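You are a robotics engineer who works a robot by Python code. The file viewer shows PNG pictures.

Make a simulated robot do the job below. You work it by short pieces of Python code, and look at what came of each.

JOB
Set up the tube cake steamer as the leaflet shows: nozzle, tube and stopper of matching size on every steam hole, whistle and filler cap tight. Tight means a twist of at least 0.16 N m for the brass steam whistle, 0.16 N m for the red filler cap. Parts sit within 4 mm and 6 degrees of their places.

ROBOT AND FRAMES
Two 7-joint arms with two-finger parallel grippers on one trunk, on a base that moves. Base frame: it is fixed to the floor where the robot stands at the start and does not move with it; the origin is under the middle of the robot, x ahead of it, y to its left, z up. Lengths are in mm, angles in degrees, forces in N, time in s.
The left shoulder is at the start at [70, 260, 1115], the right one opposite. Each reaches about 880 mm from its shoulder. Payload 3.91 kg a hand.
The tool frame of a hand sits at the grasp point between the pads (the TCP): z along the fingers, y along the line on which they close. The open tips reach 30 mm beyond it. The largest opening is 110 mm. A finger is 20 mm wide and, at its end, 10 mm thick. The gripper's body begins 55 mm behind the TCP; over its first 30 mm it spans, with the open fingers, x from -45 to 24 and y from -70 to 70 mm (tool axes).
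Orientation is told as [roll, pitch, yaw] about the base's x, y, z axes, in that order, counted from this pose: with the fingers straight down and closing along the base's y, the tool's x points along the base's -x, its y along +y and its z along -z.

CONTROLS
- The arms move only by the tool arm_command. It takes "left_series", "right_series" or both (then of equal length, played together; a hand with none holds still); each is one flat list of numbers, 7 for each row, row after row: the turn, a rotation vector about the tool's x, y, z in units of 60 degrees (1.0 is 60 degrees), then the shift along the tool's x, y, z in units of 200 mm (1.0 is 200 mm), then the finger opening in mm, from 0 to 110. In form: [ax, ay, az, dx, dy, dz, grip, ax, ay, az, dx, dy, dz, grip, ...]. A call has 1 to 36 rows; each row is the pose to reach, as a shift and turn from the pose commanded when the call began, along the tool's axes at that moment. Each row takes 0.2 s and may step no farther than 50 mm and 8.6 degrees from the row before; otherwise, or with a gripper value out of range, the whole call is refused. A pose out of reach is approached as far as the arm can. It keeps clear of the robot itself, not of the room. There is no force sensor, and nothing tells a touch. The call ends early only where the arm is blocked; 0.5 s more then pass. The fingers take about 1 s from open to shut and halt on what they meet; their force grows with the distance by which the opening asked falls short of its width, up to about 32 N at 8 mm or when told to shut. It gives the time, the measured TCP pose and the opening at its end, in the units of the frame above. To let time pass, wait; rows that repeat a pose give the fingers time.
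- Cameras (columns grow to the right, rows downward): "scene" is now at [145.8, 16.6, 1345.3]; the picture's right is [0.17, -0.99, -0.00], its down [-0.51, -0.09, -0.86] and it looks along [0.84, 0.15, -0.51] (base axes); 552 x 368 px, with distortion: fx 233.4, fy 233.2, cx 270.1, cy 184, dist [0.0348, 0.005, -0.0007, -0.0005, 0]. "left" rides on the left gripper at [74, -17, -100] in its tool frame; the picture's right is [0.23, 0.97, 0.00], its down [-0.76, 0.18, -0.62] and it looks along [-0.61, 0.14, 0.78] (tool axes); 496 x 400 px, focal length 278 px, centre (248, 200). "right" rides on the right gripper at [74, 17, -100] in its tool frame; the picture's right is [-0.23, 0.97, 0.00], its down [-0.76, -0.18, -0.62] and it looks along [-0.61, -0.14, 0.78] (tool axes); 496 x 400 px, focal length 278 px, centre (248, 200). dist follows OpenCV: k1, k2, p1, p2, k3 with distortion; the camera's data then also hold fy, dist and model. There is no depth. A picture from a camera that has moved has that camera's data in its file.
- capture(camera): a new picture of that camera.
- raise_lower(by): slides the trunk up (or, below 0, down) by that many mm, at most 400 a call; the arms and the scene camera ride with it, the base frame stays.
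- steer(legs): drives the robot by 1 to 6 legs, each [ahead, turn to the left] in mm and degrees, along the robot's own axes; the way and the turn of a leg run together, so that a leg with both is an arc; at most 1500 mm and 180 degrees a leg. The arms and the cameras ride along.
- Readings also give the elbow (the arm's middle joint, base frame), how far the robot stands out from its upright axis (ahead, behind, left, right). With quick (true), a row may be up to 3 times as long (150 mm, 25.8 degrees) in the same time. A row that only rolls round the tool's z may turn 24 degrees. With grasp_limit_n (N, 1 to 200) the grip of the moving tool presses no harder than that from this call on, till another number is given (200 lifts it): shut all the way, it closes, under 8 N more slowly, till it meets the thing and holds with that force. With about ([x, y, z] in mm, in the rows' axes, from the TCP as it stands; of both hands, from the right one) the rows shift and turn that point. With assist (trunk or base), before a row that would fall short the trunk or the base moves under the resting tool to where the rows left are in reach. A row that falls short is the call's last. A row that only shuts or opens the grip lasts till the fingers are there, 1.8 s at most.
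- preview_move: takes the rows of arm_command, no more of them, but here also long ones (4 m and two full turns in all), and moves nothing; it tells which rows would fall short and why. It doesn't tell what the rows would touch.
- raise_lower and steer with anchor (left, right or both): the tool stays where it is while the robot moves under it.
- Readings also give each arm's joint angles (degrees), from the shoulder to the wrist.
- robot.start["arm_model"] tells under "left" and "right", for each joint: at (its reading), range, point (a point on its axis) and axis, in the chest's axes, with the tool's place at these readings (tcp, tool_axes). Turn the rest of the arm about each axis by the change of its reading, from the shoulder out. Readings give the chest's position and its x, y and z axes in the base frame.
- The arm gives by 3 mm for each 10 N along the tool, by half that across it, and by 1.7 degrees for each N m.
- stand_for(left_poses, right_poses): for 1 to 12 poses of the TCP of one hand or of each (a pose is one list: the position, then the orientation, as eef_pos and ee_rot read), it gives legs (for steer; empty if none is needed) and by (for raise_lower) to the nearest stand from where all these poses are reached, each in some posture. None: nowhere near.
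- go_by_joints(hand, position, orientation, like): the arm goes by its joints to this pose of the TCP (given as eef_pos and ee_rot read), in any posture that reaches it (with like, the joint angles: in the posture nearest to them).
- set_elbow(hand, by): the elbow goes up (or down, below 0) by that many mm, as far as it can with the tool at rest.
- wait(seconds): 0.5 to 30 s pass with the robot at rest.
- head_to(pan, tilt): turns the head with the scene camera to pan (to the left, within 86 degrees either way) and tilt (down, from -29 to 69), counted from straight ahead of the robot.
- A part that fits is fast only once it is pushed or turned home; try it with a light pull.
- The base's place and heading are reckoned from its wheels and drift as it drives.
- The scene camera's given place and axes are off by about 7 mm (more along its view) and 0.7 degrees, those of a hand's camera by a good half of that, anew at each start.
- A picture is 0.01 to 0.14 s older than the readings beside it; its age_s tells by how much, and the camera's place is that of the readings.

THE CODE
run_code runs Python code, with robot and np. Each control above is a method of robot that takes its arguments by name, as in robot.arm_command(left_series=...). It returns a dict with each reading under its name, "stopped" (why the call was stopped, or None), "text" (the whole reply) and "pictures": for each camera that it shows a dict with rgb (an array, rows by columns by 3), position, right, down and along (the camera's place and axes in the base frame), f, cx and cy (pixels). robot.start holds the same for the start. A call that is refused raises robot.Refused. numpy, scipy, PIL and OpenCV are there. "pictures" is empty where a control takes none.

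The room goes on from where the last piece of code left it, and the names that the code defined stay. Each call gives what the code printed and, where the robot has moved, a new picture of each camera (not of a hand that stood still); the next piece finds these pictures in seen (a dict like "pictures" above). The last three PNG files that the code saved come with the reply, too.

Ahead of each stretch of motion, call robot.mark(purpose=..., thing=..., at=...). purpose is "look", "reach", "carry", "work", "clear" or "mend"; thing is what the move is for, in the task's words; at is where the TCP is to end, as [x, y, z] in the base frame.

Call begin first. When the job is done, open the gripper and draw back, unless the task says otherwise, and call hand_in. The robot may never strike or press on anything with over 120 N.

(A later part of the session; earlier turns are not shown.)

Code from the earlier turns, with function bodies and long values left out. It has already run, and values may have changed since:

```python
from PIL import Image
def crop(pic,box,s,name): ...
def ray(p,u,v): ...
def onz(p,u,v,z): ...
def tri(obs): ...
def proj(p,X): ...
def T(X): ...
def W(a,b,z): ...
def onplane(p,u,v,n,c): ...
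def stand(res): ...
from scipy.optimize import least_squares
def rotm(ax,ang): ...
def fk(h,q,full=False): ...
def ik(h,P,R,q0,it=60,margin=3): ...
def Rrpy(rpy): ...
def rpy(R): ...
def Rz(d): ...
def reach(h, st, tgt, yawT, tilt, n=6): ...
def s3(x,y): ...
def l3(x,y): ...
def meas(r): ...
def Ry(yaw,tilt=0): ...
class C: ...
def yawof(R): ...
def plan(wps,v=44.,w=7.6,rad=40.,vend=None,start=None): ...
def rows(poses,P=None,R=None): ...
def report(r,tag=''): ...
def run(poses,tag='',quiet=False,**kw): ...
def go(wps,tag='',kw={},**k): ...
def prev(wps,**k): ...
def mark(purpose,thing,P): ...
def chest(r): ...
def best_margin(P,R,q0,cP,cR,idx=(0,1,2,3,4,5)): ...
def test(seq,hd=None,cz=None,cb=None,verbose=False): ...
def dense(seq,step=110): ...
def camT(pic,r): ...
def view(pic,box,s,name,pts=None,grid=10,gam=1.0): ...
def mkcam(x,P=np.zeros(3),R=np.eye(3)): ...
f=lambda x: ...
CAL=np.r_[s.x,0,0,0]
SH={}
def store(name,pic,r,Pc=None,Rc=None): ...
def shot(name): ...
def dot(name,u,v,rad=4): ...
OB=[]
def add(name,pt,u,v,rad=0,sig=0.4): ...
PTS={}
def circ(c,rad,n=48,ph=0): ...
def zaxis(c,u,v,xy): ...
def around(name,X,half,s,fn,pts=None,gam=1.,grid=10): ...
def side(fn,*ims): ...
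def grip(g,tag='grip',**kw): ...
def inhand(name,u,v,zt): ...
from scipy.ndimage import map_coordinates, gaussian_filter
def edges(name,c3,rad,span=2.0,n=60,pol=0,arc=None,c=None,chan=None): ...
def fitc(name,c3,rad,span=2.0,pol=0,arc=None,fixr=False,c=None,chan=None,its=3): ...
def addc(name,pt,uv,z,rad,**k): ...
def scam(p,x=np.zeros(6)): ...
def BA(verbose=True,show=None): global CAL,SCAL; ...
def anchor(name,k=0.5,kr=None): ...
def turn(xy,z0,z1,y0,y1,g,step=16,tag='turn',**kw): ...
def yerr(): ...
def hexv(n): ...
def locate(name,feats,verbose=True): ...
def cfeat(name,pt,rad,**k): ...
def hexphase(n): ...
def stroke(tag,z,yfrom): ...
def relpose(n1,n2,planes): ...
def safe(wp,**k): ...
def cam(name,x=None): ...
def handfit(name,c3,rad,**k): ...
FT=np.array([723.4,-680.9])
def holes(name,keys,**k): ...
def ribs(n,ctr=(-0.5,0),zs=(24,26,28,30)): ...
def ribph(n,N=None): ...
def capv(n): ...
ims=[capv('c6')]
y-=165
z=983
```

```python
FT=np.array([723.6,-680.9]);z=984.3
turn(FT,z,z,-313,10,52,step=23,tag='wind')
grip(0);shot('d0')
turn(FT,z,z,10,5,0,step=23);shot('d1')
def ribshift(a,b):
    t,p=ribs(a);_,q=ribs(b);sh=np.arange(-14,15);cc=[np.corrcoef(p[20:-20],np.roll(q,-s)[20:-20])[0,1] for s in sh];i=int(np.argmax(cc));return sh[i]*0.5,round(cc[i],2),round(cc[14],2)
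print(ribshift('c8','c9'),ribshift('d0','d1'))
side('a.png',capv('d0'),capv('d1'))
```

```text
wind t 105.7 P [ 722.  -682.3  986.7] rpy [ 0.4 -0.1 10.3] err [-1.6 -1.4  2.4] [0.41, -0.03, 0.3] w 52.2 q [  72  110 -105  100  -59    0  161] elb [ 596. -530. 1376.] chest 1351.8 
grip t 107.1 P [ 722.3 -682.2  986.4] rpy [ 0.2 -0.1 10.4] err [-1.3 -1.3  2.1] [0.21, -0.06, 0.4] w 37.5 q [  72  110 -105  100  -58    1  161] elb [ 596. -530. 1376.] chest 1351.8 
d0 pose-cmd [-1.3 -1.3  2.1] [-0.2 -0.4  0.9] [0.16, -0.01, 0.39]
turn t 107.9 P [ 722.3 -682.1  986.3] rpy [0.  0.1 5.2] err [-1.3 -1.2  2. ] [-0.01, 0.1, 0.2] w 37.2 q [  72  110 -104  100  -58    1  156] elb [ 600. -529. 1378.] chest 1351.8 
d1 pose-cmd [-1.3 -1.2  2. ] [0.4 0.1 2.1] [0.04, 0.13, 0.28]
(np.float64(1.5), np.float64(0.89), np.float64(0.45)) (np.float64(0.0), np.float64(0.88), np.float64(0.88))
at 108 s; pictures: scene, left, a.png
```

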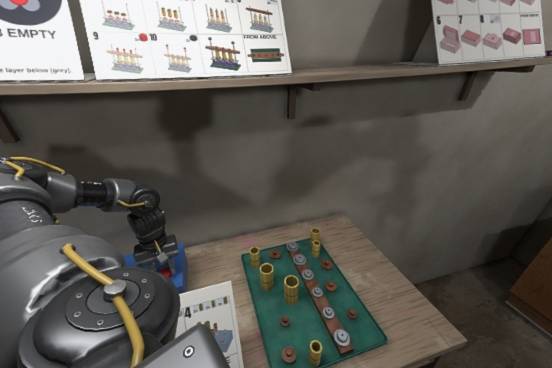

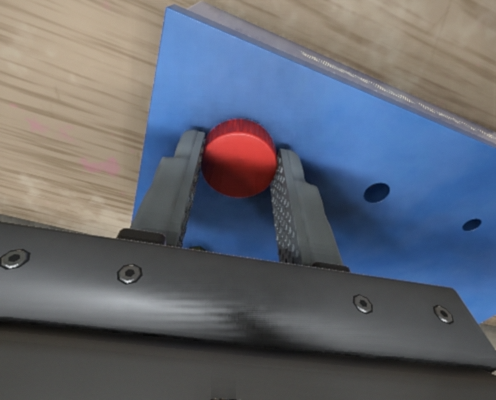

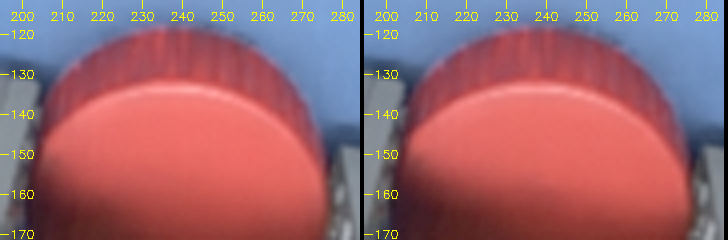

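```python
y=5;ims=[]
for i in range(2):
    turn(FT,z,z-1.3,y,y-154,0,step=22);y-=154;z-=1.3;shot(f'e{i}')
    turn(FT,z,z,y,y-4,0);y-=4;shot(f'f{i}')
    rs=ribshift(f'e{i}',f'f{i}');print(rs);ims+=[capv(f'e{i}'),capv(f'f{i}')]
    if abs(rs[0])>=2:break
side('a.png',*ims);print(y,z)
```

```text
turn t 109.9 P [ 722.3 -680.9  983.8] rpy [   0.1    0.  -148.9] err [-1.3 -0.   0.8] [-0.09, -0.05, 0.1] w 37.2 q [ 54 109 -97 101 -48   3   5] elb [ 607. -544. 1403.] chest 1355.1 
e0 pose-cmd [-1.3 -0.   0.8] [1.1 0.8 1.5] [-0.0, -0.05, 0.15]
turn t 110.7 P [ 722.2 -680.9  983.8] rpy [   0.3    0.  -153.2] err [-1.4  0.   0.8] [-0.27, -0.14, -0.2] w 37.2 q [ 54 109 -97 101 -47   3   1] elb [ 606. -547. 1405.] chest 1355.1 
f0 pose-cmd [-1.4  0.   0.8] [0.2 0.7 1.3] [-0.14, -0.2, -0.14]
(np.float64(0.0), np.float64(0.93), np.float64(0.93))
turn t 112.7 P [ 722.3 -681.   983.7] rpy [ 0.   0.1 52.9] err [-1.3 -0.1  2. ] [-0.08, 0.06, -0.1] w 36.9 q [  34  109  -87  102  -37    6 -149] elb [ 613. -572. 1431.] chest 1353.2 
e1 pose-cmd [-1.3 -0.1  2. ] [-0.1  1.5  1.2] [-0.1, 0.03, -0.03]
turn t 113.4 P [ 722.4 -680.9  983.7] rpy [-0.1  0.1 49. ] err [-1.2 -0.   2. ] [-0.14, -0.01, 0.0] w 36.9 q [  33  109  -87  102  -37    6 -153] elb [ 615. -573. 1431.] chest 1353.2 
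f1 pose-cmd [-1.2 -0.   2. ] [0.2 0.9 1. ] [-0.11, -0.01, -0.02]
(np.float64(0.0), np.float64(0.99), np.float64(0.99))
-311 981.7
at 113 s; pictures: scene, left, a.png
```

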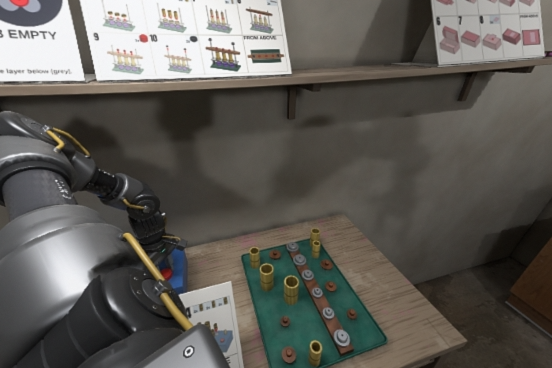

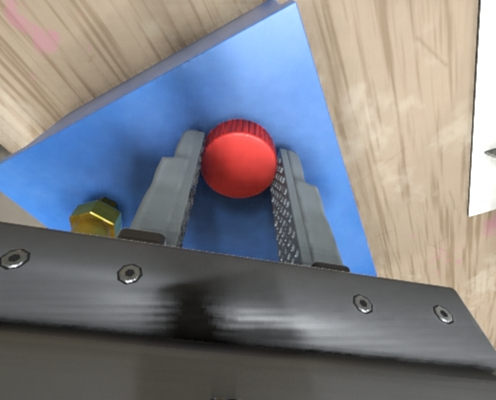

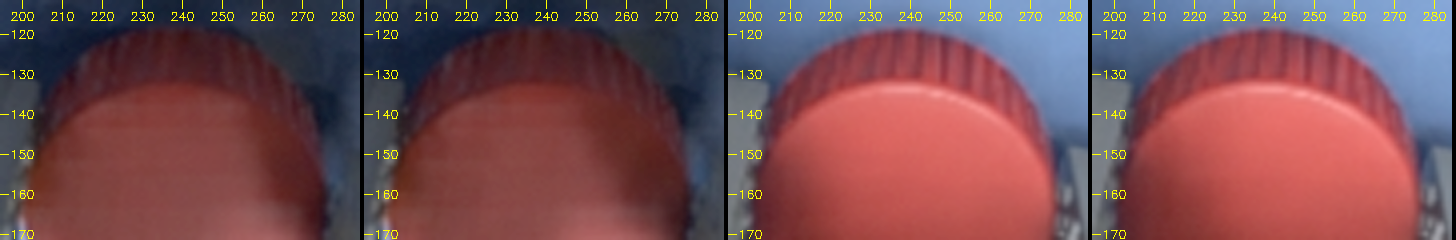

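```python
z=982.3
run([(np.r_[FT,z],C.R.copy(),52)],'open',quiet=True)
turn(FT,z,z,y,10,52,step=23,tag='wind');grip(0);shot('g');y=10;ims=[capv('g')]
for i in range(2):
    turn(FT,z,z-1.0,y,y-156,0,step=22);y-=156;z-=1.0;shot(f'g{i}')
    turn(FT,z,z,y,y-4,0);y-=4;shot(f'h{i}')
    rs=ribshift(f'g{i}',f'h{i}');print(rs);ims+=[capv(f'g{i}'),capv(f'h{i}')]
    if abs(rs[0])>=2:break
side('a.png',*ims);print(y,z)
```

```text
wind t 117.8 P [ 722.6 -682.5  982.6] rpy [ 0.4  0.  10.4] err [-1.  -1.6  0.3] [0.39, 0.07, 0.4] w 51.9 q [  75  110 -108   99  -58    0  161] elb [ 597. -529. 1374.] chest 1357.4 
grip t 119.4 P [ 722.9 -680.3  982.8] rpy [ 0.3  0.2 10.1] err [-0.7  0.6  0.5] [0.26, 0.25, 0.1] w 37.1 q [  74  110 -107   99  -58    0  160] elb [ 597. -529. 1374.] chest 1357.4 
g pose-cmd [-0.7  0.6  0.5] [0.7 0.4 0.7] [0.23, 0.22, 0.14]
turn t 121.7 P [ 721.8 -681.5  981.9] rpy [  -0.1    0.1 -145.6] err [-1.8 -0.6  0.6] [0.14, -0.03, 0.4] w 37.2 q [ 55 108 -98 100 -48   3   8] elb [ 608. -551. 1406.] chest 1357.8 
g0 pose-cmd [-1.8 -0.6  0.6] [0.8 0.5 2.1] [0.24, -0.04, 0.4]
turn t 122.5 P [ 720.5 -681.3  983.3] rpy [  -0.4    0.1 -149.1] err [-3.1 -0.4  2. ] [0.4, 0.12, 0.9] w 36.9 q [ 55 108 -98 100 -48   3   5] elb [ 606. -548. 1407.] chest 1357.8 
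h0 pose-cmd [-3.1 -0.4  2. ] [-1.4  0.7  1.1] [0.44, 0.1, 0.92]
(np.float64(6.0), np.float64(0.44), np.float64(-0.18))
-150 981.3
at 123 s; pictures: scene, left, a.png
```

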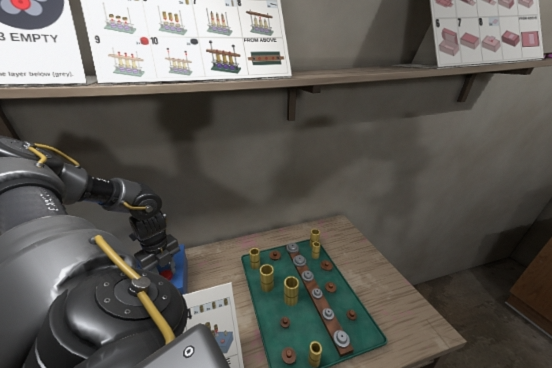

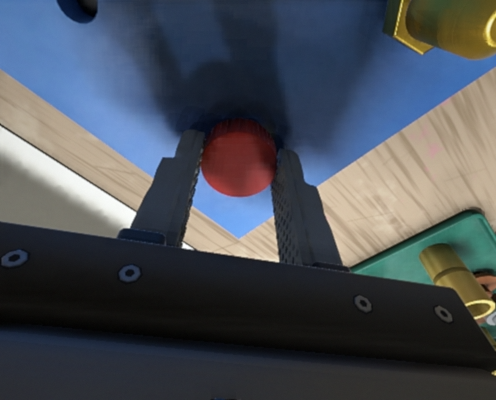

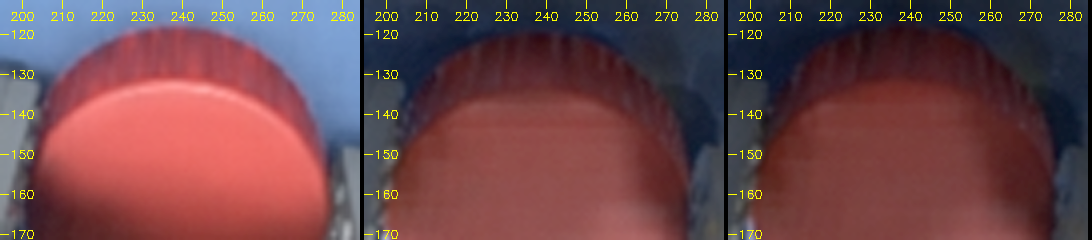

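```python
mark('clear','red filler cap',(*FT,1040))
grip(52,'open');shot('h1')
relpose('h0','h1',[([(335,200),(480,100),(490,195),(345,255)],856),([(440,30)],975),([(392,38)],957),([(75,12)],943),([(242,232)],943)]);
side('a.png',capv('h0'),capv('h1'))
```

```text
open t 123.7 P [ 723.2 -680.8  982. ] rpy [   0.     0.4 -149.6] err [-0.4  0.1  0.7] [0.2, -0.35, 0.4] w 52.1 q [ 55 108 -98 101 -47   3   4] elb [ 609. -553. 1406.] chest 1357.8 
h1 pose-cmd [-0.4  0.1  0.7] [-1.2 -0.2  0.9] [0.22, -0.36, 0.4]
21 move [0.81, -0.5, 0.03, -0.14, -0.43, -0.56] +- [0.06, 0.06, 0.07, 0.02, 0.05, 0.02] rms 0.09707124097492682
at 124 s; pictures: scene, left, a.png
```

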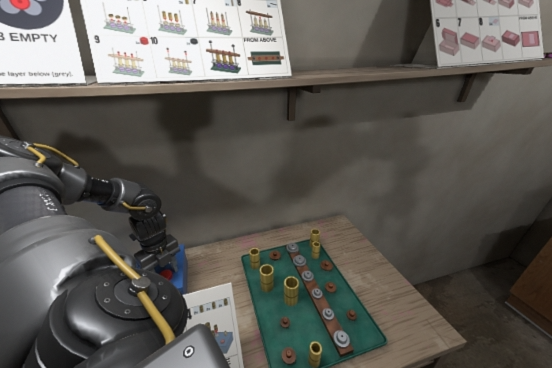

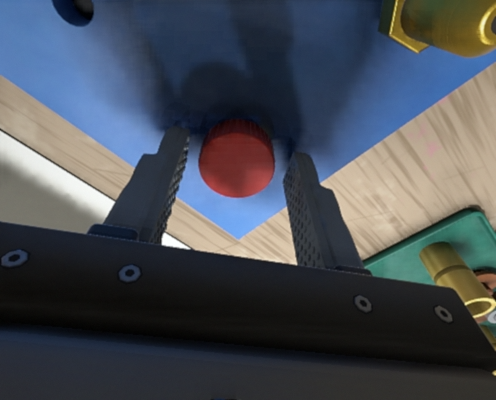

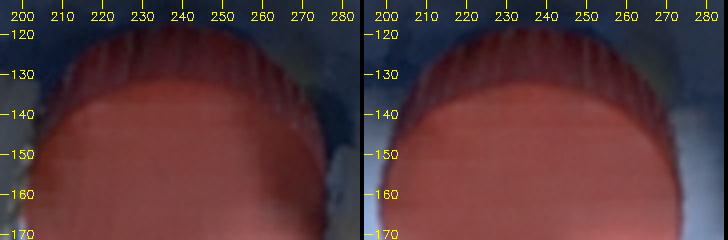

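```python
ct={}
for n in ('e0','f0','g0','h0','h1'):
    ct[n]=handfit(n,(0,0,20.3),19,pol=-1,span=3.5,chan=[1,-.3,-.7],fixr=True);print(n,ct[n])
def rs2(a,b):
    t,p=ribs(a,ct[a][0],(25,27,29,31));_,q=ribs(b,ct[b][0],(25,27,29,31));sh=np.arange(-16,17)
    cc=np.array([np.corrcoef(p[20:-20],np.roll(q,-s)[20:-20])[0,1] for s in sh]);print(a,b,'best',sh[np.argmax(cc)]*.5,cc.max().round(2),(cc[::2]*10).round().astype(int))
rs2('e0','f0');rs2('g0','h0');rs2('h0','h1')
def unroll(n):
    c=mkcam(CAL);t=np.radians(np.arange(-70,50,0.125));out=[]
    for z in np.arange(20,36,0.125):
        uv=proj(c,np.c_[ct[n][0][0]+19*np.cos(t),ct[n][0][1]+19*np.sin(t),0*t+z]);out.append(map_coordinates(SH[n]['rgb'].astype(float).sum(2),uv.T[::-1],order=3))
    o=np.array(out);o=o/gaussian_filter(o,(4,40));return np.clip(128+(o-1)*900,0,255).astype(np.uint8)
Image.fromarray(np.vstack([unroll(n) for n in ('e0','f0','g0','h0','h1')])).save('a.png')
```

```text
e0 (array([-0.1,  0.2, 20.3]), 19, 0.22496721710433576, 53)
f0 (array([-0. ,  0.2, 20.3]), 19, 0.22003089785192032, 49)
g0 (array([-0.7,  0.1, 20.3]), 19, 0.08882155360075394, 56)
h0 (array([ 0.2,  0.1, 20.3]), 19, 0.11688086744827153, 54)
h1 (array([-0.5, -0.8, 20.3]), 19, 0.08548100637176503, 57)
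e0 f0 best 0.0 0.88 [ 0 -2 -3 -4 -2  1  5  8  9  6  2 -1 -3 -2 -1  1  2]
g0 h0 best 5.5 0.47 [ 0  0  0  2  3  3  2  0 -2 -4 -3 -1  2  4  5  3  0]
h0 h1 best -8.0 0.51 [ 5  2 -1 -4 -4 -3 -2 -1 -1 -1 -2 -2 -1  0  1  2  3]
at 124 s; pictures: a.png
```

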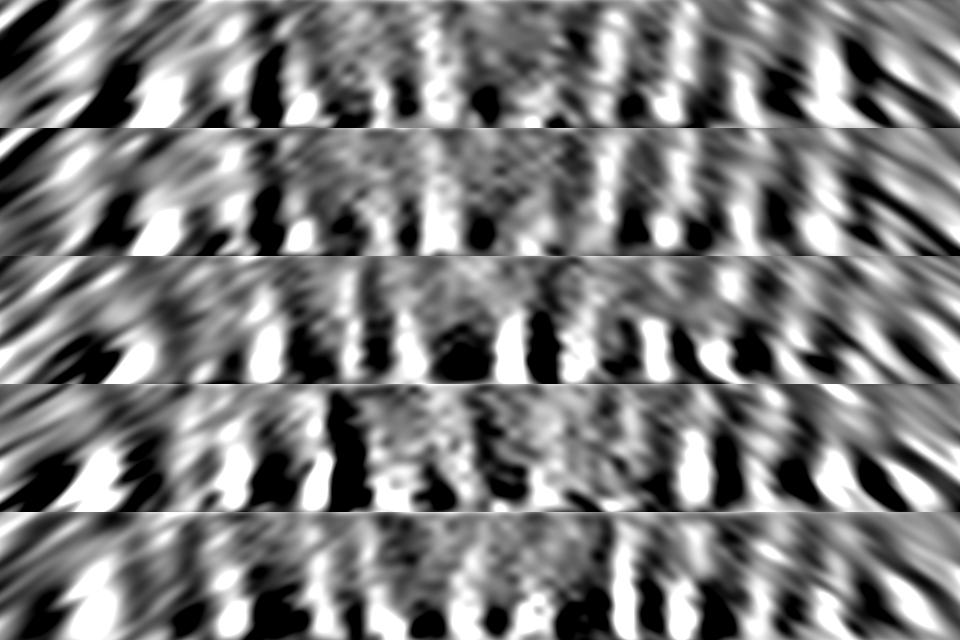

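```python
def fit3(views,c0,r0,span=1.5,pol=0,arcs=None,chan=None,fixxy=True):
    """one horizontal circle seen in several shots; solves z and r (and x,y)"""
    x=np.array([c0[0],c0[1],c0[2],r0],float)
    for it in range(3):
        Es=[(cam(n),edges(n,x[:3],x[3],span,pol=pol,chan=chan)) for n in views]
        def f(y):
            o=[]
            for c,E in Es:
                if len(E):
                    Q=np.array([onz(c,u,v,y[2])[:2] for u,v,_ in E]);o.append(np.linalg.norm(Q-(x[:2] if fixxy else y[:2]),axis=1)-y[3])
            return np.concatenate(o)
        s=least_squares(f,x,loss='cauchy',f_scale=0.2);x=s.x
    return x,np.median(np.abs(s.fun)).round(2)
ims=[]
for k,n,rb,rf in [('nS1','w3',10.3,17.5),('nM2','w5',14,21.5),('nL2','c1',18,25)]:
    p=PTS[k];vs=[v for v in ('w1','w2','w3','w5','c1') if 20<proj(cam(v),p)[1]<235 and proj(cam(v),p)[0]<470]
    a=fit3(vs,p,rb);b=fit3(vs,p-[0,0,11],rf,span=2);print(k,vs,p,a,b)
    ims.append(around(n,p-[0,0,10],48,5,None,[circ(a[0][:3],a[0][3]),circ(b[0][:3],b[0][3]),circ(b[0][:3],a[0][3]),circ(b[0][:3]-[0,0,4],b[0][3])],.8))
side('a.png',*ims)
```

```text
Traceback (most recent call last):
  File "code67", line 18, in <module>
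    a=fit3(vs,p,rb);b=fit3(vs,p-[0,0,11],rf,span=2);print(k,vs,p,a,b)
  File "code67", line 13, in fit3
    s=least_squares(f,x,loss='cauchy',f_scale=0.2);x=s.x
  File "code67", line 12, in f
    return np.concatenate(o)
           ~~~~~~~~~~~~~~^^^
ValueError: need at least one array to concatenate
at 124 s; pictures: none, as the robot has not moved
```

```python
for k in ('nS1','nM2','nL2','nL1'):
    print(k,PTS[k],[(v,proj(cam(v),PTS[k]).round()) for v in ('w1','w2','w3','w5','c1','c3')])
ims=[]
for k,n,rb,rf,vs in [('nS1','w3',10.3,17.5,['w2','w3','w5','c1']),('nM2','w5',14,21.5,['w1','w2','w5','c1']),('nL1','w1',18,25,['w1','w2','w5','L4'])]:
    p=PTS[k]
    try:
        a=fit3(vs,p,rb);b=fit3(vs,p-[0,0,11],rf,span=2);print(k,vs,p,a,b)
        ims.append(around(n,p-[0,0,10],48,5,None,[circ(a[0][:3],a[0][3]),circ(b[0][:3],b[0][3]),circ(b[0][:3],a[0][3]),circ(b[0][:3]-[0,0,4],b[0][3])],.8))
    except Exception as e: print(k,e)
side('a.png',*ims)
```

```text
nS1 [  548.4 -1138.5   890.2] [('w1', array([349.,  10.])), ('w2', array([389., 120.])), ('w3', array([461., 154.])), ('w5', array([340., 114.])), ('c1', array([358., 169.])), ('c3', array([405., 253.]))]
nM2 [  620.4 -1140.9   890.2] [('w1', array([414.,  51.])), ('w2', array([414., 194.])), ('w3', array([478., 246.])), ('w5', array([395., 187.])), ('c1', array([461., 132.])), ('c3', array([567., 210.]))]
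nL2 [  404.3 -1133.8   890.1] [('w1', array([178., -96.])), ('w2', array([ 283., -183.])), ('w3', array([ 344., -481.])), ('w5', array([ 116., -183.])), ('c1', array([198., 228.])), ('c3', array([178., 314.]))]
nL1 [  692.6 -1143.4   890. ] [('w1', array([470.,  86.])), ('w2', array([432., 246.])), ('w3', array([488., 302.])), ('w5', array([433., 238.])), ('c1', array([586.,  87.])), ('c3', array([786., 152.]))]
nS1 need at least one array to concatenate
nM2 need at least one array to concatenate
nL1 need at least one array to concatenate
Traceback (most recent call last):
  File "code68", line 11, in <module>
    side('a.png',*ims)
    ~~~~^^^^^^^^^^^^^^
  File "code26", line 11, in side
    h=max(i.shape[0] for i in ims);Image.fromarray(np.hstack([np.pad(i,((0,h-i.shape[0]),(0,4),(0,0))) for i in ims])).save(fn)
ValueError: max() iterable argument is empty
at 124 s; pictures: none, as the robot has not moved
```

```python
def fit3(views,c0,r0,span=1.5,pol=0,chan=None):
    x=np.array([c0[2],r0],float);xy=np.array(c0[:2])
    for it in range(3):
        Es=[(cam(n),edges(n,np.r_[xy,x[0]],x[1],span,pol=pol,chan=chan)) for n in views]
        def f(y): return np.concatenate([np.linalg.norm(np.array([onz(c,u,v,y[0])[:2] for u,v,_ in E])-xy,axis=1)-y[1] for c,E in Es if len(E)])
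        s=least_squares(f,x,loss='cauchy',f_scale=0.2);x=s.x
    return np.r_[xy,x],np.median(np.abs(s.fun)).round(2)
ims=[]
for k,n,rb,rf,vs in [('nS1','w3',10.3,17.5,['w2','w3','w5','c1']),('nM2','w5',14,21.5,['w1','w2','w5','c1']),('nL1','w1',18,25,['w1','w2','w5','L4'])]:
    p=PTS[k]
    a=fit3(vs,p,rb);b=fit3(vs,p-[0,0,11],rf,span=2);print(k,vs,p,a,b)
    ims.append(around(n,p-[0,0,10],48,5,None,[circ(a[0][:3],a[0][3]),circ(b[0][:3],b[0][3]),circ(b[0][:3],a[0][3]),circ(b[0][:3]-[0,0,4],b[0][3])],.8))
side('a.png',*ims)
```

```text
nS1 ['w2', 'w3', 'w5', 'c1'] [  548.4 -1138.5   890.2] (array([  548.4, -1138.5,   891.1,     9.1]), np.float64(0.37)) (array([  548.4, -1138.5,   879. ,    17.2]), np.float64(0.07))
nM2 ['w1', 'w2', 'w5', 'c1'] [  620.4 -1140.9   890.2] (array([  620.4, -1140.9,   889. ,    13.3]), np.float64(0.19)) (array([  620.4, -1140.9,   879. ,    21.1]), np.float64(0.11))
nL1 ['w1', 'w2', 'w5', 'L4'] [  692.6 -1143.4   890. ] (array([  692.6, -1143.4,   889.6,    18.3]), np.float64(0.35)) (array([  692.6, -1143.4,   878.9,    25.3]), np.float64(0.18))
at 124 s; pictures: a.png
```

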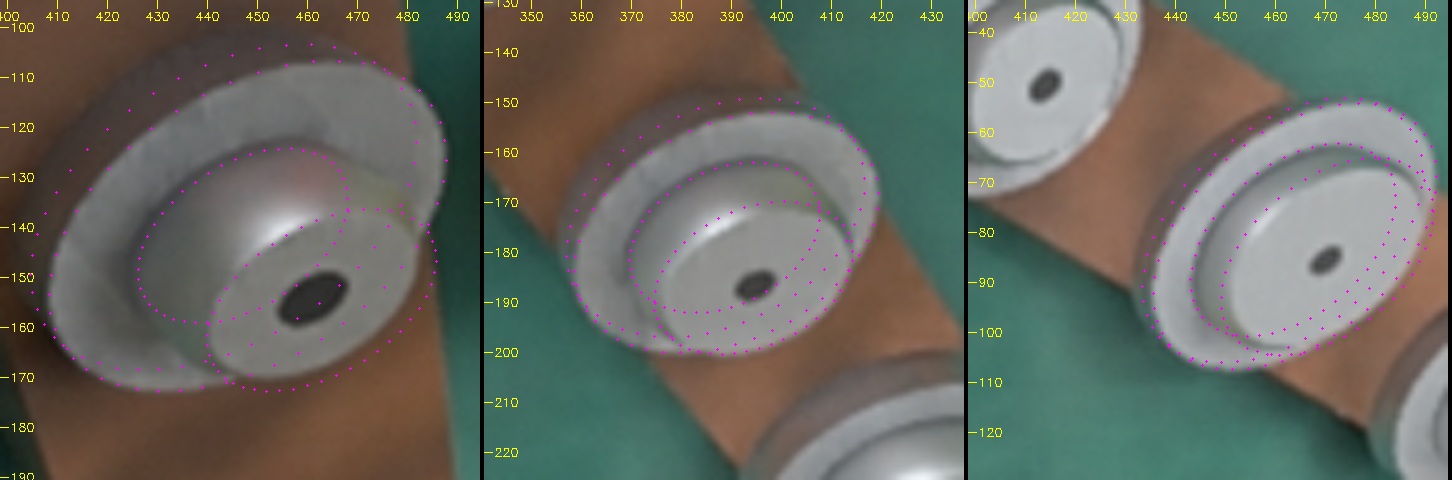

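```python
HZ=944.3
def travel(variants,tag,**k):
    for wp in variants:
        if safe(wp,**k): return go(wp,tag,**k)
    raise RuntimeError('no way in reach')
def seek_dot(name,X,rad_mm=2.6,search=9):
    c=cam(name);u,v=proj(c,X)
    if not(6<u<489 and 6<v<393):return None
    px=278.5/((np.array(X)-c['position'])@c['along']);R_=rad_mm*px
    g=SH[name]['rgb'].astype(float).mean(2);h=gaussian_filter(g,R_*0.5)-gaussian_filter(g,R_*1.3)
    x0,y0=max(0,int(u-search)),max(0,int(v-search));w=h[y0:int(v+search)+1,x0:int(u+search)+1]
    j,i=np.unravel_index(np.argmin(w),w.shape)
    if w[j,i]>-3:return None
    return dot(name,x0+i,y0+j,int(np.ceil(R_*1.5+1)))
def hover_look(name,key,z,rad=2.6):
    shot(name);d=seek_dot(name,PTS[key],rad)
    if d is None: raise RuntimeError('part not where expected')
    X=onz(cam(name),*d,z);print(key,'seen at',X,'map',PTS[key]);return X
def back_from_steamer(P,R,g,z0=1050,lift=None):
    out=[]
    for zc,ac in [(1045,720),(1025,740),(1010,770),(1060,700)]:
        z1=lift or z0
        wp=[((C.P[0],C.P[1],z1),None,None)]
        if C.P[1]>-650: wp+=[((745,max(C.P[1]-120,-690),z1),Ry(-25),g)]
        wp+=[((ac,-880,min(zc,z1)),Ry(max(-90,yawof(C.R)/2-20)),g),((P[0]+(ac-P[0])*.12,P[1]+30,1005),R,g),(P,R,g)]
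        out.append(wp)
    return out
p=PTS['nS2']
mark('reach','small nozzle',(p[0],p[1],910))
travel(back_from_steamer((p[0],p[1],950),Ry(-70),36,1030),'to nS2',rad=50,kw=dict(grasp_limit_n=200))
X=hover_look('n1','nS2',890.2)
```

```text
Traceback (most recent call last):
  File "code70", line 31, in <module>
    travel(back_from_steamer((p[0],p[1],950),Ry(-70),36,1030),'to nS2',rad=50,kw=dict(grasp_limit_n=200))
    ~~~~~~^^^^^^^^^^^^^^^^^^^^^^^^^^^^^^^^^^^^^^^^^^^^^^^^^^^^^^^^^^^^^^^^^^^^^^^^^^^^^^^^^^^^^^^^^^^^^^^
  File "code70", line 5, in travel
    if safe(wp,**k): return go(wp,tag,**k)
       ~~~~^^^^^^^^
  File "code53", line 5, in safe
    ps=plan(wp,**k);out=''
TypeError: plan() got an unexpected keyword argument 'kw'. Did you mean 'w'?
at 124 s; pictures: none, as the robot has not moved
```

```python
def travel(variants,tag,kw={},**k):
    for wp in variants:
        if safe(wp,**k): return go(wp,tag,kw=kw,**k)
    raise RuntimeError('no way in reach')
travel(back_from_steamer((p[0],p[1],950),Ry(-70),36,1030),'to nS2',rad=50,kw=dict(grasp_limit_n=200))
X=hover_look('n1','nS2',890.2)
```

```text
to nS2 t 128.2 P [  477.4 -1136.6   949.4] rpy [  0.3   0.  -69.6] err [ 1.1 -0.5 -0.6] [0.1, -0.28, 0.4] w 36.4 q [  83   40 -108   94  -68   -7  145] elb [ 589. -954. 1306.] chest 1355.8 
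n1 pose-cmd [ 1.1 -0.5 -0.6] [ 2.2 -0.3  0.3] [0.16, -0.28, 0.35]
nS2 seen at [  476.9 -1135.9   890.2] map [  476.3 -1136.2   890.3]
at 128 s; pictures: scene, left
```

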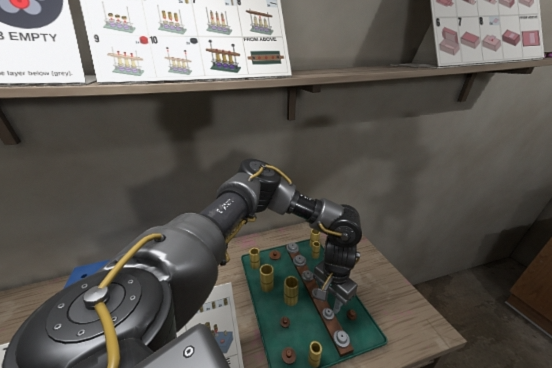

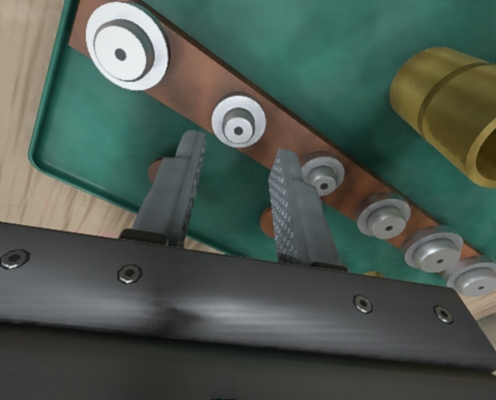

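```python
GONE={'whistle','wh2','cap'}
def loc_dots(name,keys):
    fs=[]
    for k in keys:
        if k in GONE or k not in PTS: continue
        X=PTS[k];u,v=proj(cam(name),X)
        if v>232+ (u/496)*60-12: continue
        d=seek_dot(name,X,2.4 if k[0]=='n' else 1.4,search=5)
        if d is not None and np.linalg.norm(d-[u,v])<4.5: fs.append((X,d))
    return fs
NZ=['nS1','nS2','nM1','nM2','nL1','nL2']
def grasp(key,X,zt,R,gopen,tag,rad=2.6,above=22):
    """X: top dot of the part; zt: height of the finger tips' middle"""
    P=np.array([X[0],X[1],zt])-R@np.array([0,0,30.])
    if abs(R[2,2])<0.999: P=P+ (R@np.array([0,0,1.]))*[1,1,0]*TILTOFF
    go([(P+[0,0,above],R,gopen),(P,R,gopen)],'down',vend=5,rad=10);shot(tag+'a')
    d=seek_dot(tag+'a',X,rad,search=7)
    if d is None: raise RuntimeError('not between the fingers')
    Y=onz(cam(tag+'a'),*d,X[2]);print('before closing',Y-X)
    if np.linalg.norm(Y-X)>3: raise RuntimeError('not centred')
    grip(0);shot(tag+'b');d=seek_dot(tag+'b',X,rad,search=9)
    c=cam(tag+'b');s=SH[tag+'b'];Pz=(s['P'][2]+SH[tag+'a']['P'][2]+C.P[2])/3
    c=mkcam(CAL,np.r_[s['P'][:2],Pz],C.R);Y=onz(c,*d,X[2]);off=C.R.T@(Y-np.r_[s['P'][:2],Pz])
    C.off=off;C.dot=d;print('in hand',off,d);GONE.add(key)
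TILTOFF=0
locate('n1',loc_dots('n1',NZ));anchor('n1',1,0.6)
grasp('nS2',PTS['nS2'],880.5,Ry(-70),34,'n1')
around('n1b',PTS['nS2'],60,7,'a.png',gam=.8);
```

```text
n1 TCP [  477.6 -1137.1   949.3] [-0.32, -0.53, -0.61, -0.01, 0.04, -0.04] res [ 0.  -0.1 -0.   0.  -0.  -0.  -0.1  0.  -0.   0. ]
down t 129.4 P [  476.7 -1135.9   910.9] rpy [  0.2   0.2 -70.3] err [0.4 0.3 0.4] [0.26, -0.12, -0.3] w 33.6 q [  78   39 -108   90  -64   -9  142] elb [ 583. -959. 1282.] chest 1355.8 
n1a pose-cmd [0.4 0.3 0.4] [ 0.8  0.4 -0.4] [0.22, -0.12, -0.25]
before closing [-0.1  0.9  0. ]
grip t 130.2 P [  476.6 -1136.1   911. ] rpy [  0.2   0.2 -70.3] err [0.2 0.1 0.5] [0.26, -0.12, -0.3] w 18.9 q [  78   39 -108   90  -64   -9  142] elb [ 583. -959. 1282.] chest 1355.8 
n1b pose-cmd [0.2 0.1 0.5] [ 0.7  0.3 -0.3] [0.21, -0.11, -0.26]
in hand [ 0.9 -0.1 20.3] [238.3 165.6]
at 130 s; pictures: scene, left, a.png
```

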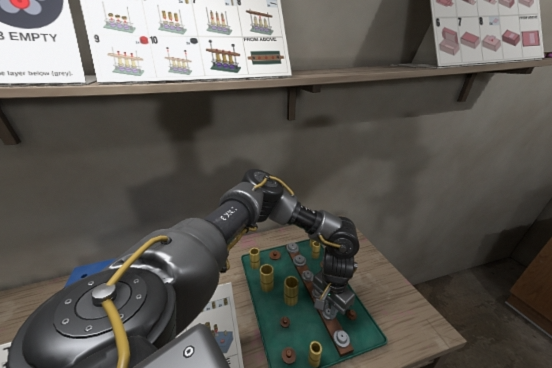

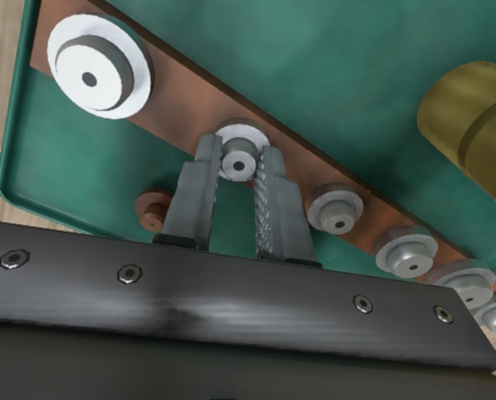

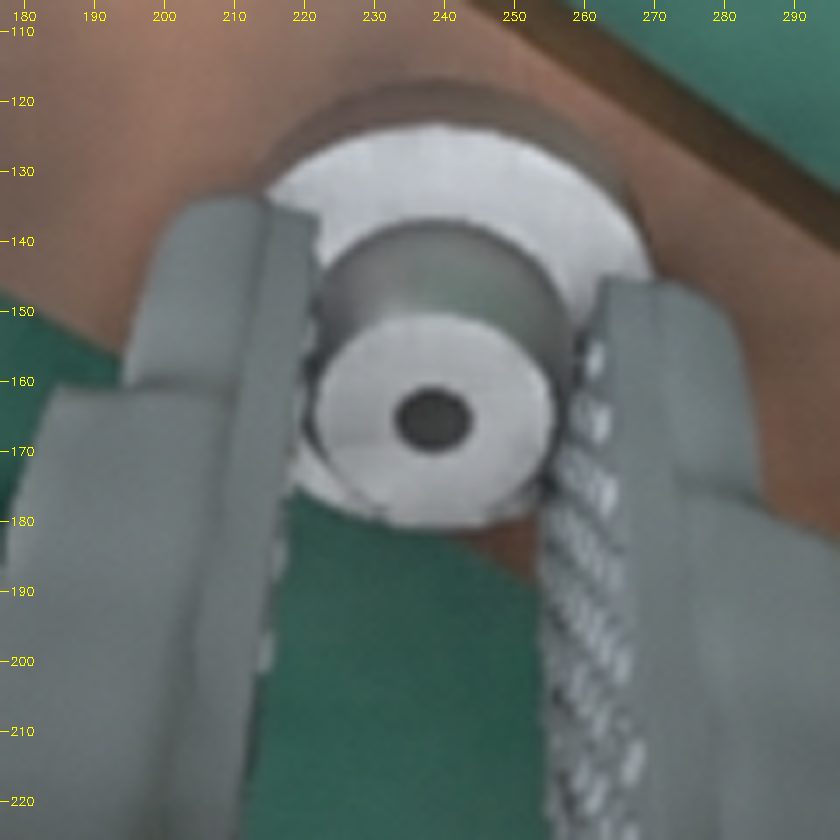

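```python
def to_steamer(H,R,zh,zl=1010,zc0=1040):
    out=[];P0_=C.P.copy();y0=yawof(C.R);y1=yawof(R);tl=-rpy(R)[1]
    for zc,ac in [(zc0,730),(zc0-15,750),(zc0-25,780),(zc0+15,700),(zc0-30,720)]:
        wp=[((P0_[0],P0_[1],zl),C.R,0),((ac,-880,zc),Ry(y0*.4+y1*.6,tl),0)]
        if H[0]>780: wp+=[((752,-690,max(zh-5,zc)),R,0)]
        wp+=[((H[0],H[1],zh),R,0)];out.append(wp)
    return out
H=PTS['fS'];R=Ry(-15)
mark('carry','small nozzle',(H[0],H[1],982))
travel(to_steamer(H,R,1050),'to fS',rad=55);shot('n1c')
print(dot('n1c',*C.dot,7)-C.dot)
fs=holes('n1c',['fM','fS','fL','bS','bL','bM']);locate('n1c',fs)
view(cam('n1c'),(60,20,440,270),2.8,'a.png',proj(cam('n1c'),np.vstack([circ(PTS[k],{'S':5.75,'M':7.75,'L':9.75}[k[1]],16) for k in ['fM','fS','fL','bS','bL','bM']])),grid=20);
```

```text
to fS t 135.0 P [ 730.3 -510.  1049.2] rpy [  0.3   0.1 -15.1] err [ 0.1 -0.5 -0.8] [0.32, 0.02, -0.1] w 18.9 q [  73  127 -102   89  -64   11  109] elb [ 520. -449. 1413.] chest 1355.5 
n1c pose-cmd [ 0.1 -0.5 -0.8] [ 1.   0.5 -1. ] [0.31, 0.03, -0.07]
[0.1 0.2]
n1c TCP [ 731.4 -510.4 1049.1] [0.66, -0.96, 0.02, 0.06, -0.04, 0.17] res [-0.1 -0.1 -0.5 -0.1  0.4 -0.2  1.1  0.  -0.3  0.4 -0.6  0.2]
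at 135 s; pictures: scene, left, a.png
```

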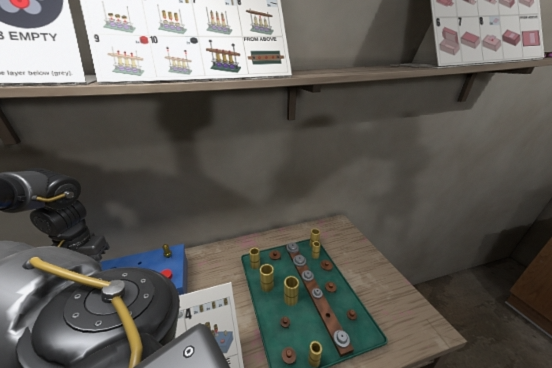

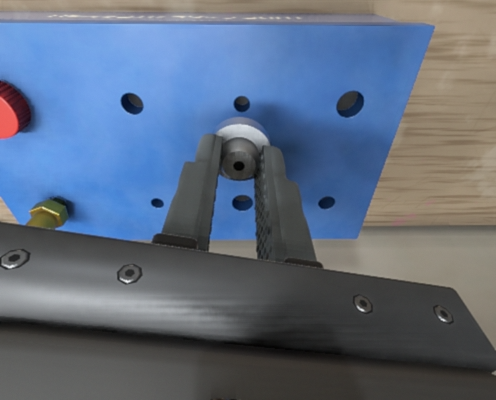

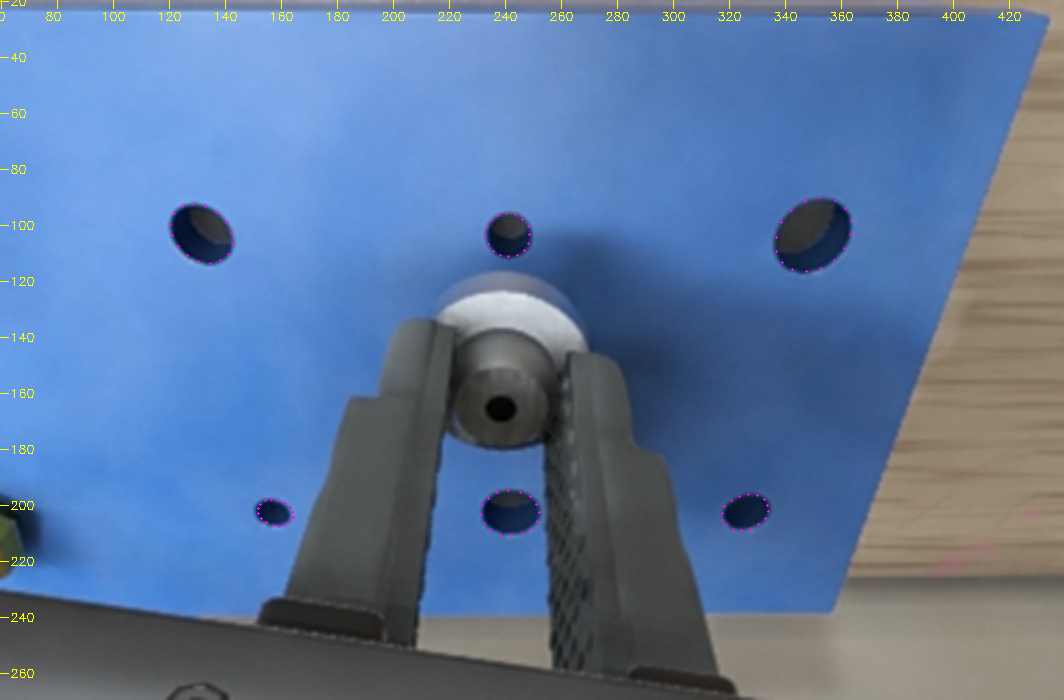

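```python
HK=['fM','fS','fL','bS','bL','bM'];HR={'S':5.75,'M':7.75,'L':9.75}
for k in HK: addc('n1c',k,PTS[k][:2].tolist()+[0],HZ,HR[k[1]],pol=1,span=2)
BA(show=HK+['fill']);print(SH['n1c']['D'])
```

```text
n1c fM [ 727.3 -588.8  944.3] r 7.81 e 0.04 60 [131.7 103.4]
n1c fS [ 730.3 -509.1  944.3] r 5.87 e 0.03 60 [241.4 103.7]
n1c fL [ 733.4 -429.7  944.3] r 9.83 e 0.05 60 [349.6 104. ]
n1c bS [ 820.7 -592.5  944.3] r 5.63 e 0.09 60 [157.  202.7]
n1c bL [ 823.9 -512.8  944.3] r 9.63 e 0.07 59 [242.  202.5]
n1c bM [ 827.  -433.2  944.3] r 7.6 e 0.1 60 [326.2 202.4]
  scene stS1 [0.5 0.1]
  scene [ 825.5 -682.5  999.1] [-0.6 -0.6]
CAL [-0.67, 4.24, 2.36, -0.34, -0.17, -0.01] +- [0.41, 0.33, 0.7, 0.09, 0.09, 0.11] SCAL [ 7.4 -1.  -1.8  0.7 -0.1 -0.1] fing [-0.1  1.2] chi 85 154
bL [ 824.  -512.3  944.1] [0.5 0.6 0.9]
bM [ 826.7 -432.7  944.5] [0.7 0.8 1. ]
bS [ 821.2 -592.2  943.9] [0.4 0.5 0.9]
fL [ 733.1 -428.8  944.1] [0.6 0.9 1.2]
fM [ 727.1 -588.6  943.6] [0.4 0.4 0.8]
fS [ 730.1 -508.5  943.6] [0.5 0.6 0.9]
fill [ 723.8 -680.7  959. ] [0.4 0.3 0.7]
[ 0.2 -0.1  0.3 -0.  -0.   0. ]
at 135 s; pictures: none, as the robot has not moved
```

```python
HZ=943.9
for k in HK:
    o=[o for o in OB if o[0]=='n1c' and o[1]==k][0];PTS[k]=onz(cam('n1c'),*o[2],HZ)
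def zerr(name): return SH[name]['P'][2]-SH[name]['Pc'][2]
def insert(tag,top,R,enter,press,thr=2.5,g=0):
    """top: where the part's top dot ends when seated"""
    P=np.array(top,float)-R@C.off;C.seat=P
    go([(P+[0,0,enter+14],R,g),(P+[0,0,enter],R,g)],'enter',vend=2.0,rad=4);shot(tag+'d')
    if zerr(tag+'d')>thr: raise RuntimeError('resists at the entry')
    go([(P+[0,0,-press],R,g)],'press',v=5);shot(tag+'e');print('seat',P[2],'at',SH[tag+'e']['P'][2])
anchor('n1c',1,0.7)
H=PTS['fS'];NH=19.3
insert('n1',(H[0],H[1],HZ+NH),Ry(-15),5,6.5)
print(dot('n1e',*C.dot,7)-C.dot);locate('n1e',holes('n1e',['fM','fL']))
side('a.png',view(cam('n1d'),(190,100,290,200),5,None),view(cam('n1e'),(190,100,290,200),5,None))
```

```text
enter t 137.4 P [ 730.4 -508.8  988.2] rpy [  0.    0.2 -15.1] err [-0.6 -0.2 -0.3] [0.05, 0.19, -0.1] w 18.9 q [  80  124 -115   85  -57    9  108] elb [ 534. -455. 1381.] chest 1355.5 
n1d pose-cmd [-0.6 -0.2 -0.3] [ 0.3 -0.9  2. ] [0.07, 0.22, -0.06]
press t 138.4 P [ 729.6 -509.3  985.9] rpy [  0.2  -0.2 -15.2] err [-1.4 -0.8  8.9] [0.14, -0.25, -0.2] w 18.9 q [  80  124 -117   84  -56    8  108] elb [ 537. -454. 1374.] chest 1357.0 
n1e pose-cmd [-1.4 -0.8  8.9] [-0.7 -0.5  8.4] [0.12, -0.21, -0.12]
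seat 983.4508574971222 at 985.6356930357551
[0.3 0.3]
n1e TCP [ 730.3 -509.4  984.9] [0.34, -0.25, -0.73, -0.06, -0.0, 0.1] res [ 0.   0.1 -0.  -0.1]
at 138 s; pictures: scene, left, a.png
```

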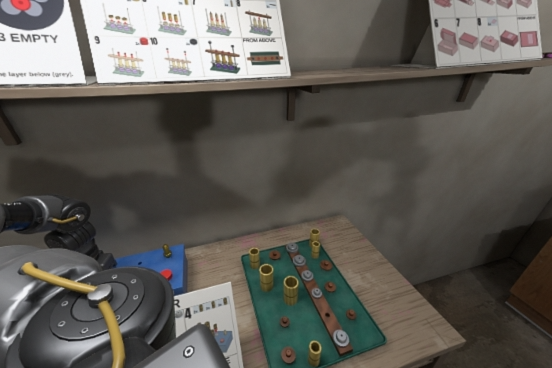

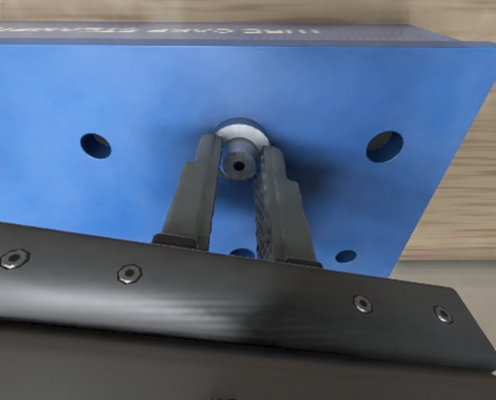

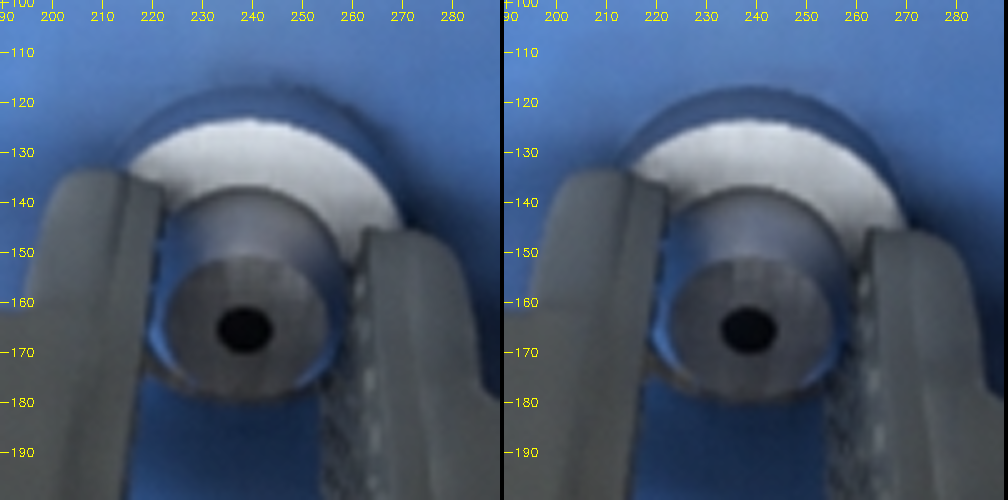

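```python
mark('work','small nozzle',(*C.P[:2],987))
go([((C.P[0],C.P[1],987.6),C.R,0)],'pull',v=8);shot('n1f')
print(dot('n1f',*C.dot,7)-C.dot);locate('n1f',holes('n1f',['fM','fL']));locate('n1d',holes('n1d',['fM','fL']))
```

```text
pull t 139.2 P [ 729.5 -510.   986.7] rpy [  0.1   0.3 -15.1] err [-1.5 -1.4 -0.9] [0.17, 0.26, -0.1] w 18.9 q [  80  124 -116   85  -57    9  108] elb [ 534. -456. 1376.] chest 1356.2 
n1f pose-cmd [-1.5 -1.4 -0.9] [ 1.1 -1.3 -0.7] [0.14, 0.26, -0.0]
[0.2 0.3]
n1f TCP [ 731.5 -509.6  986.1] [0.72, 0.34, -0.72, 0.01, -0.01, 0.01] res [ 0.1  0.  -0.  -0. ]
n1d TCP [ 731.1 -509.5  989.1] [0.27, -0.42, -0.22, -0.04, -0.0, 0.05] res [ 0.   0.1 -0.  -0.1]
at 139 s; pictures: scene, right
```

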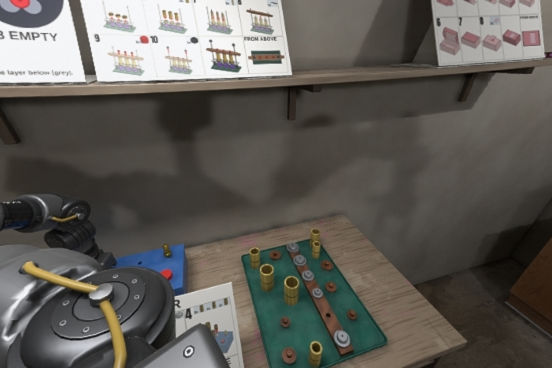

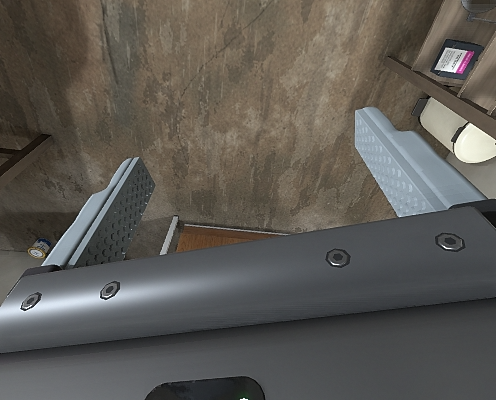

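```python
x,y_=C.P[:2]-[0.4,0]
go([((x,y_,976.5),C.R,0)],'press',v=6);shot('n1g');locate('n1g',holes('n1g',['fM','fL']))
mark('clear','small nozzle',(x,y_,1030))
def release(zrel,g):
    run([(np.r_[C.P[:2],zrel],C.R.copy(),C.g),(np.r_[C.P[:2],zrel+0.5],C.R.copy(),g),(np.r_[C.P[:2],zrel+0.5],C.R.copy(),g)],'release')
release(984.5,34);shot('n1h');p_=locate('n1h',holes('n1h',['fM','fL']))
d=dot('n1h',*C.dot,7);print(d,zaxis(cam('n1h'),*d,PTS['fS']))
for n in ('n1e','n1f','n1g'): print(n,zaxis(cam(n),*dot(n,*C.dot,7),PTS['fS']))
```

```text
press t 140.0 P [ 728.  -509.7  983.7] rpy [  0.2  -0.2 -14.9] err [-2.6 -1.1  7.2] [0.14, -0.24, 0.1] w 18.9 q [  80  124 -117   84  -56    8  108] elb [ 534. -457. 1373.] chest 1356.5 
n1g pose-cmd [-2.6 -1.1  7.2] [-0.1  0.5  8.5] [0.16, -0.22, -0.0]
n1g TCP [ 730.5 -509.5  984.8] [1.26, -0.61, 0.45, -0.02, -0.02, 0.01] res [-0.  0. -0.  0.]
release t 141.0 P [ 730.  -509.5  985.7] rpy [ -0.3  -0.2 -15.1] err [-0.7 -1.   0.7] [-0.34, -0.12, -0.1] w 34.1 q [  80  124 -116   85  -56    9  108] elb [ 533. -456. 1378.] chest 1355.6 
n1h pose-cmd [-0.7 -1.   0.7] [ 0.3 -0.5  1.3] [-0.34, -0.1, -0.11]
n1h TCP [ 730.  -510.1  985.1] [-0.41, -0.84, -0.87, -0.06, 0.01, 0.05] res [ 0.   0.  -0.1 -0.1]
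[240.5 166.5] [ 730.  -509.1  964.3]
n1e [ 730.  -509.2  964. ]
n1f [ 730.  -509.2  966.9]
n1g [ 730.  -509.2  964.3]
at 141 s; pictures: scene, left
```

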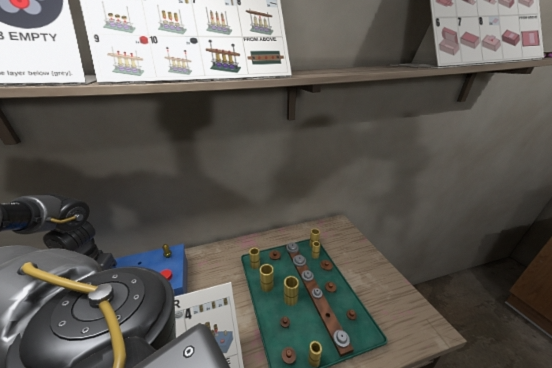

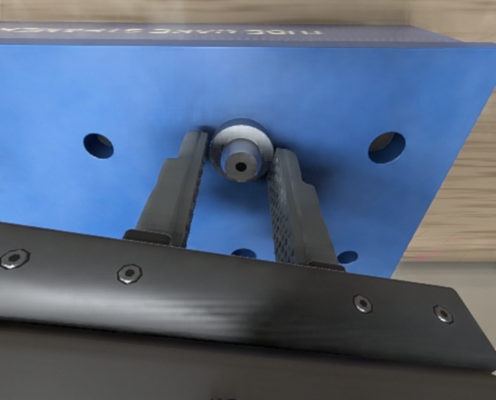

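```python
PTS['NfS']=np.r_[PTS['fS'][:2],964.2];NH=20.3
def fetch(key,tag,yaw,tilt,gopen,zt,thing,keys,zhov=40,z0=1030,rad=2.6):
    p=PTS[key];R=Ry(yaw,tilt);P=np.array([p[0],p[1],zt])-R@np.array([0,0,30.])
    mark('reach',thing,P)
    travel(back_from_steamer(P+[0,0,zhov],R,gopen+2,z0),'to '+key,rad=50)
    X=hover_look(tag,key,p[2],rad)
    if np.linalg.norm(X-p)>4: raise RuntimeError('moved')
    fs=loc_dots(tag,keys)
    if len(fs)>=2: locate(tag,fs)
    anchor(tag,1,0.6)
    X=onz(cam(tag),*seek_dot(tag,p,rad),p[2])
    grasp(key,X,zt,R,gopen,tag,rad)
STP=['stS1','stS2','stM1','stM2','stL1','stL2']
for k in NZ: PTS[k][2]=890.2
fetch('nS1','n2',-62,0,34,880.5,'small nozzle',NZ)
view(cam('n2'),(0,0,330,240),3,'a.png',grid=20);
```

```text
to nS1 t 146.1 P [  548.  -1141.4   951.9] rpy [  0.   -0.2 -62.1] err [-0.3 -2.9  1.4] [-0.18, -0.09, -0.1] w 36.0 q [  81   45 -104   84  -69   -4  139] elb [ 609. -931. 1302.] chest 1356.1 
n2 pose-cmd [-0.3 -2.9  1.4] [ 0.3 -2.6  3.6] [-0.13, -0.1, -0.08]
nS1 seen at [  547.5 -1138.6   890.2] map [  548.3 -1138.5   890.2]
n2 TCP [  548.9 -1141.6   952.7] [0.56, -0.36, -0.27, -0.01, -0.11, -0.07] res [ 0.7 -0.3 -1.5  0.6  0.8 -0.2]
down t 147.7 P [  547.6 -1135.8   911.2] rpy [ -0.1  -0.1 -62.1] err [-0.5  3.1  0.7] [-0.14, 0.04, -0.1] w 34.3 q [  76   44 -105   80  -64   -6  136] elb [ 597. -932. 1281.] chest 1356.1 
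n2a pose-cmd [-0.5  3.1  0.7] [0.5 3.9 0.2] [-0.16, 0.05, -0.06]
before closing [-0.2  0.6  0. ]
grip t 148.2 P [  547.5 -1135.9   911.3] rpy [ -0.1  -0.1 -62.1] err [-0.6  3.   0.8] [-0.14, 0.04, -0.1] w 19.4 q [  76   44 -105   80  -65   -6  136] elb [ 597. -932. 1281.] chest 1356.1 
n2b pose-cmd [-0.6  3.   0.8] [0.4 3.8 0.3] [-0.16, 0.05, -0.07]
in hand [-2.2 -0.1 20.6] [237.2 170.3]
at 148 s; pictures: scene, left, a.png
```

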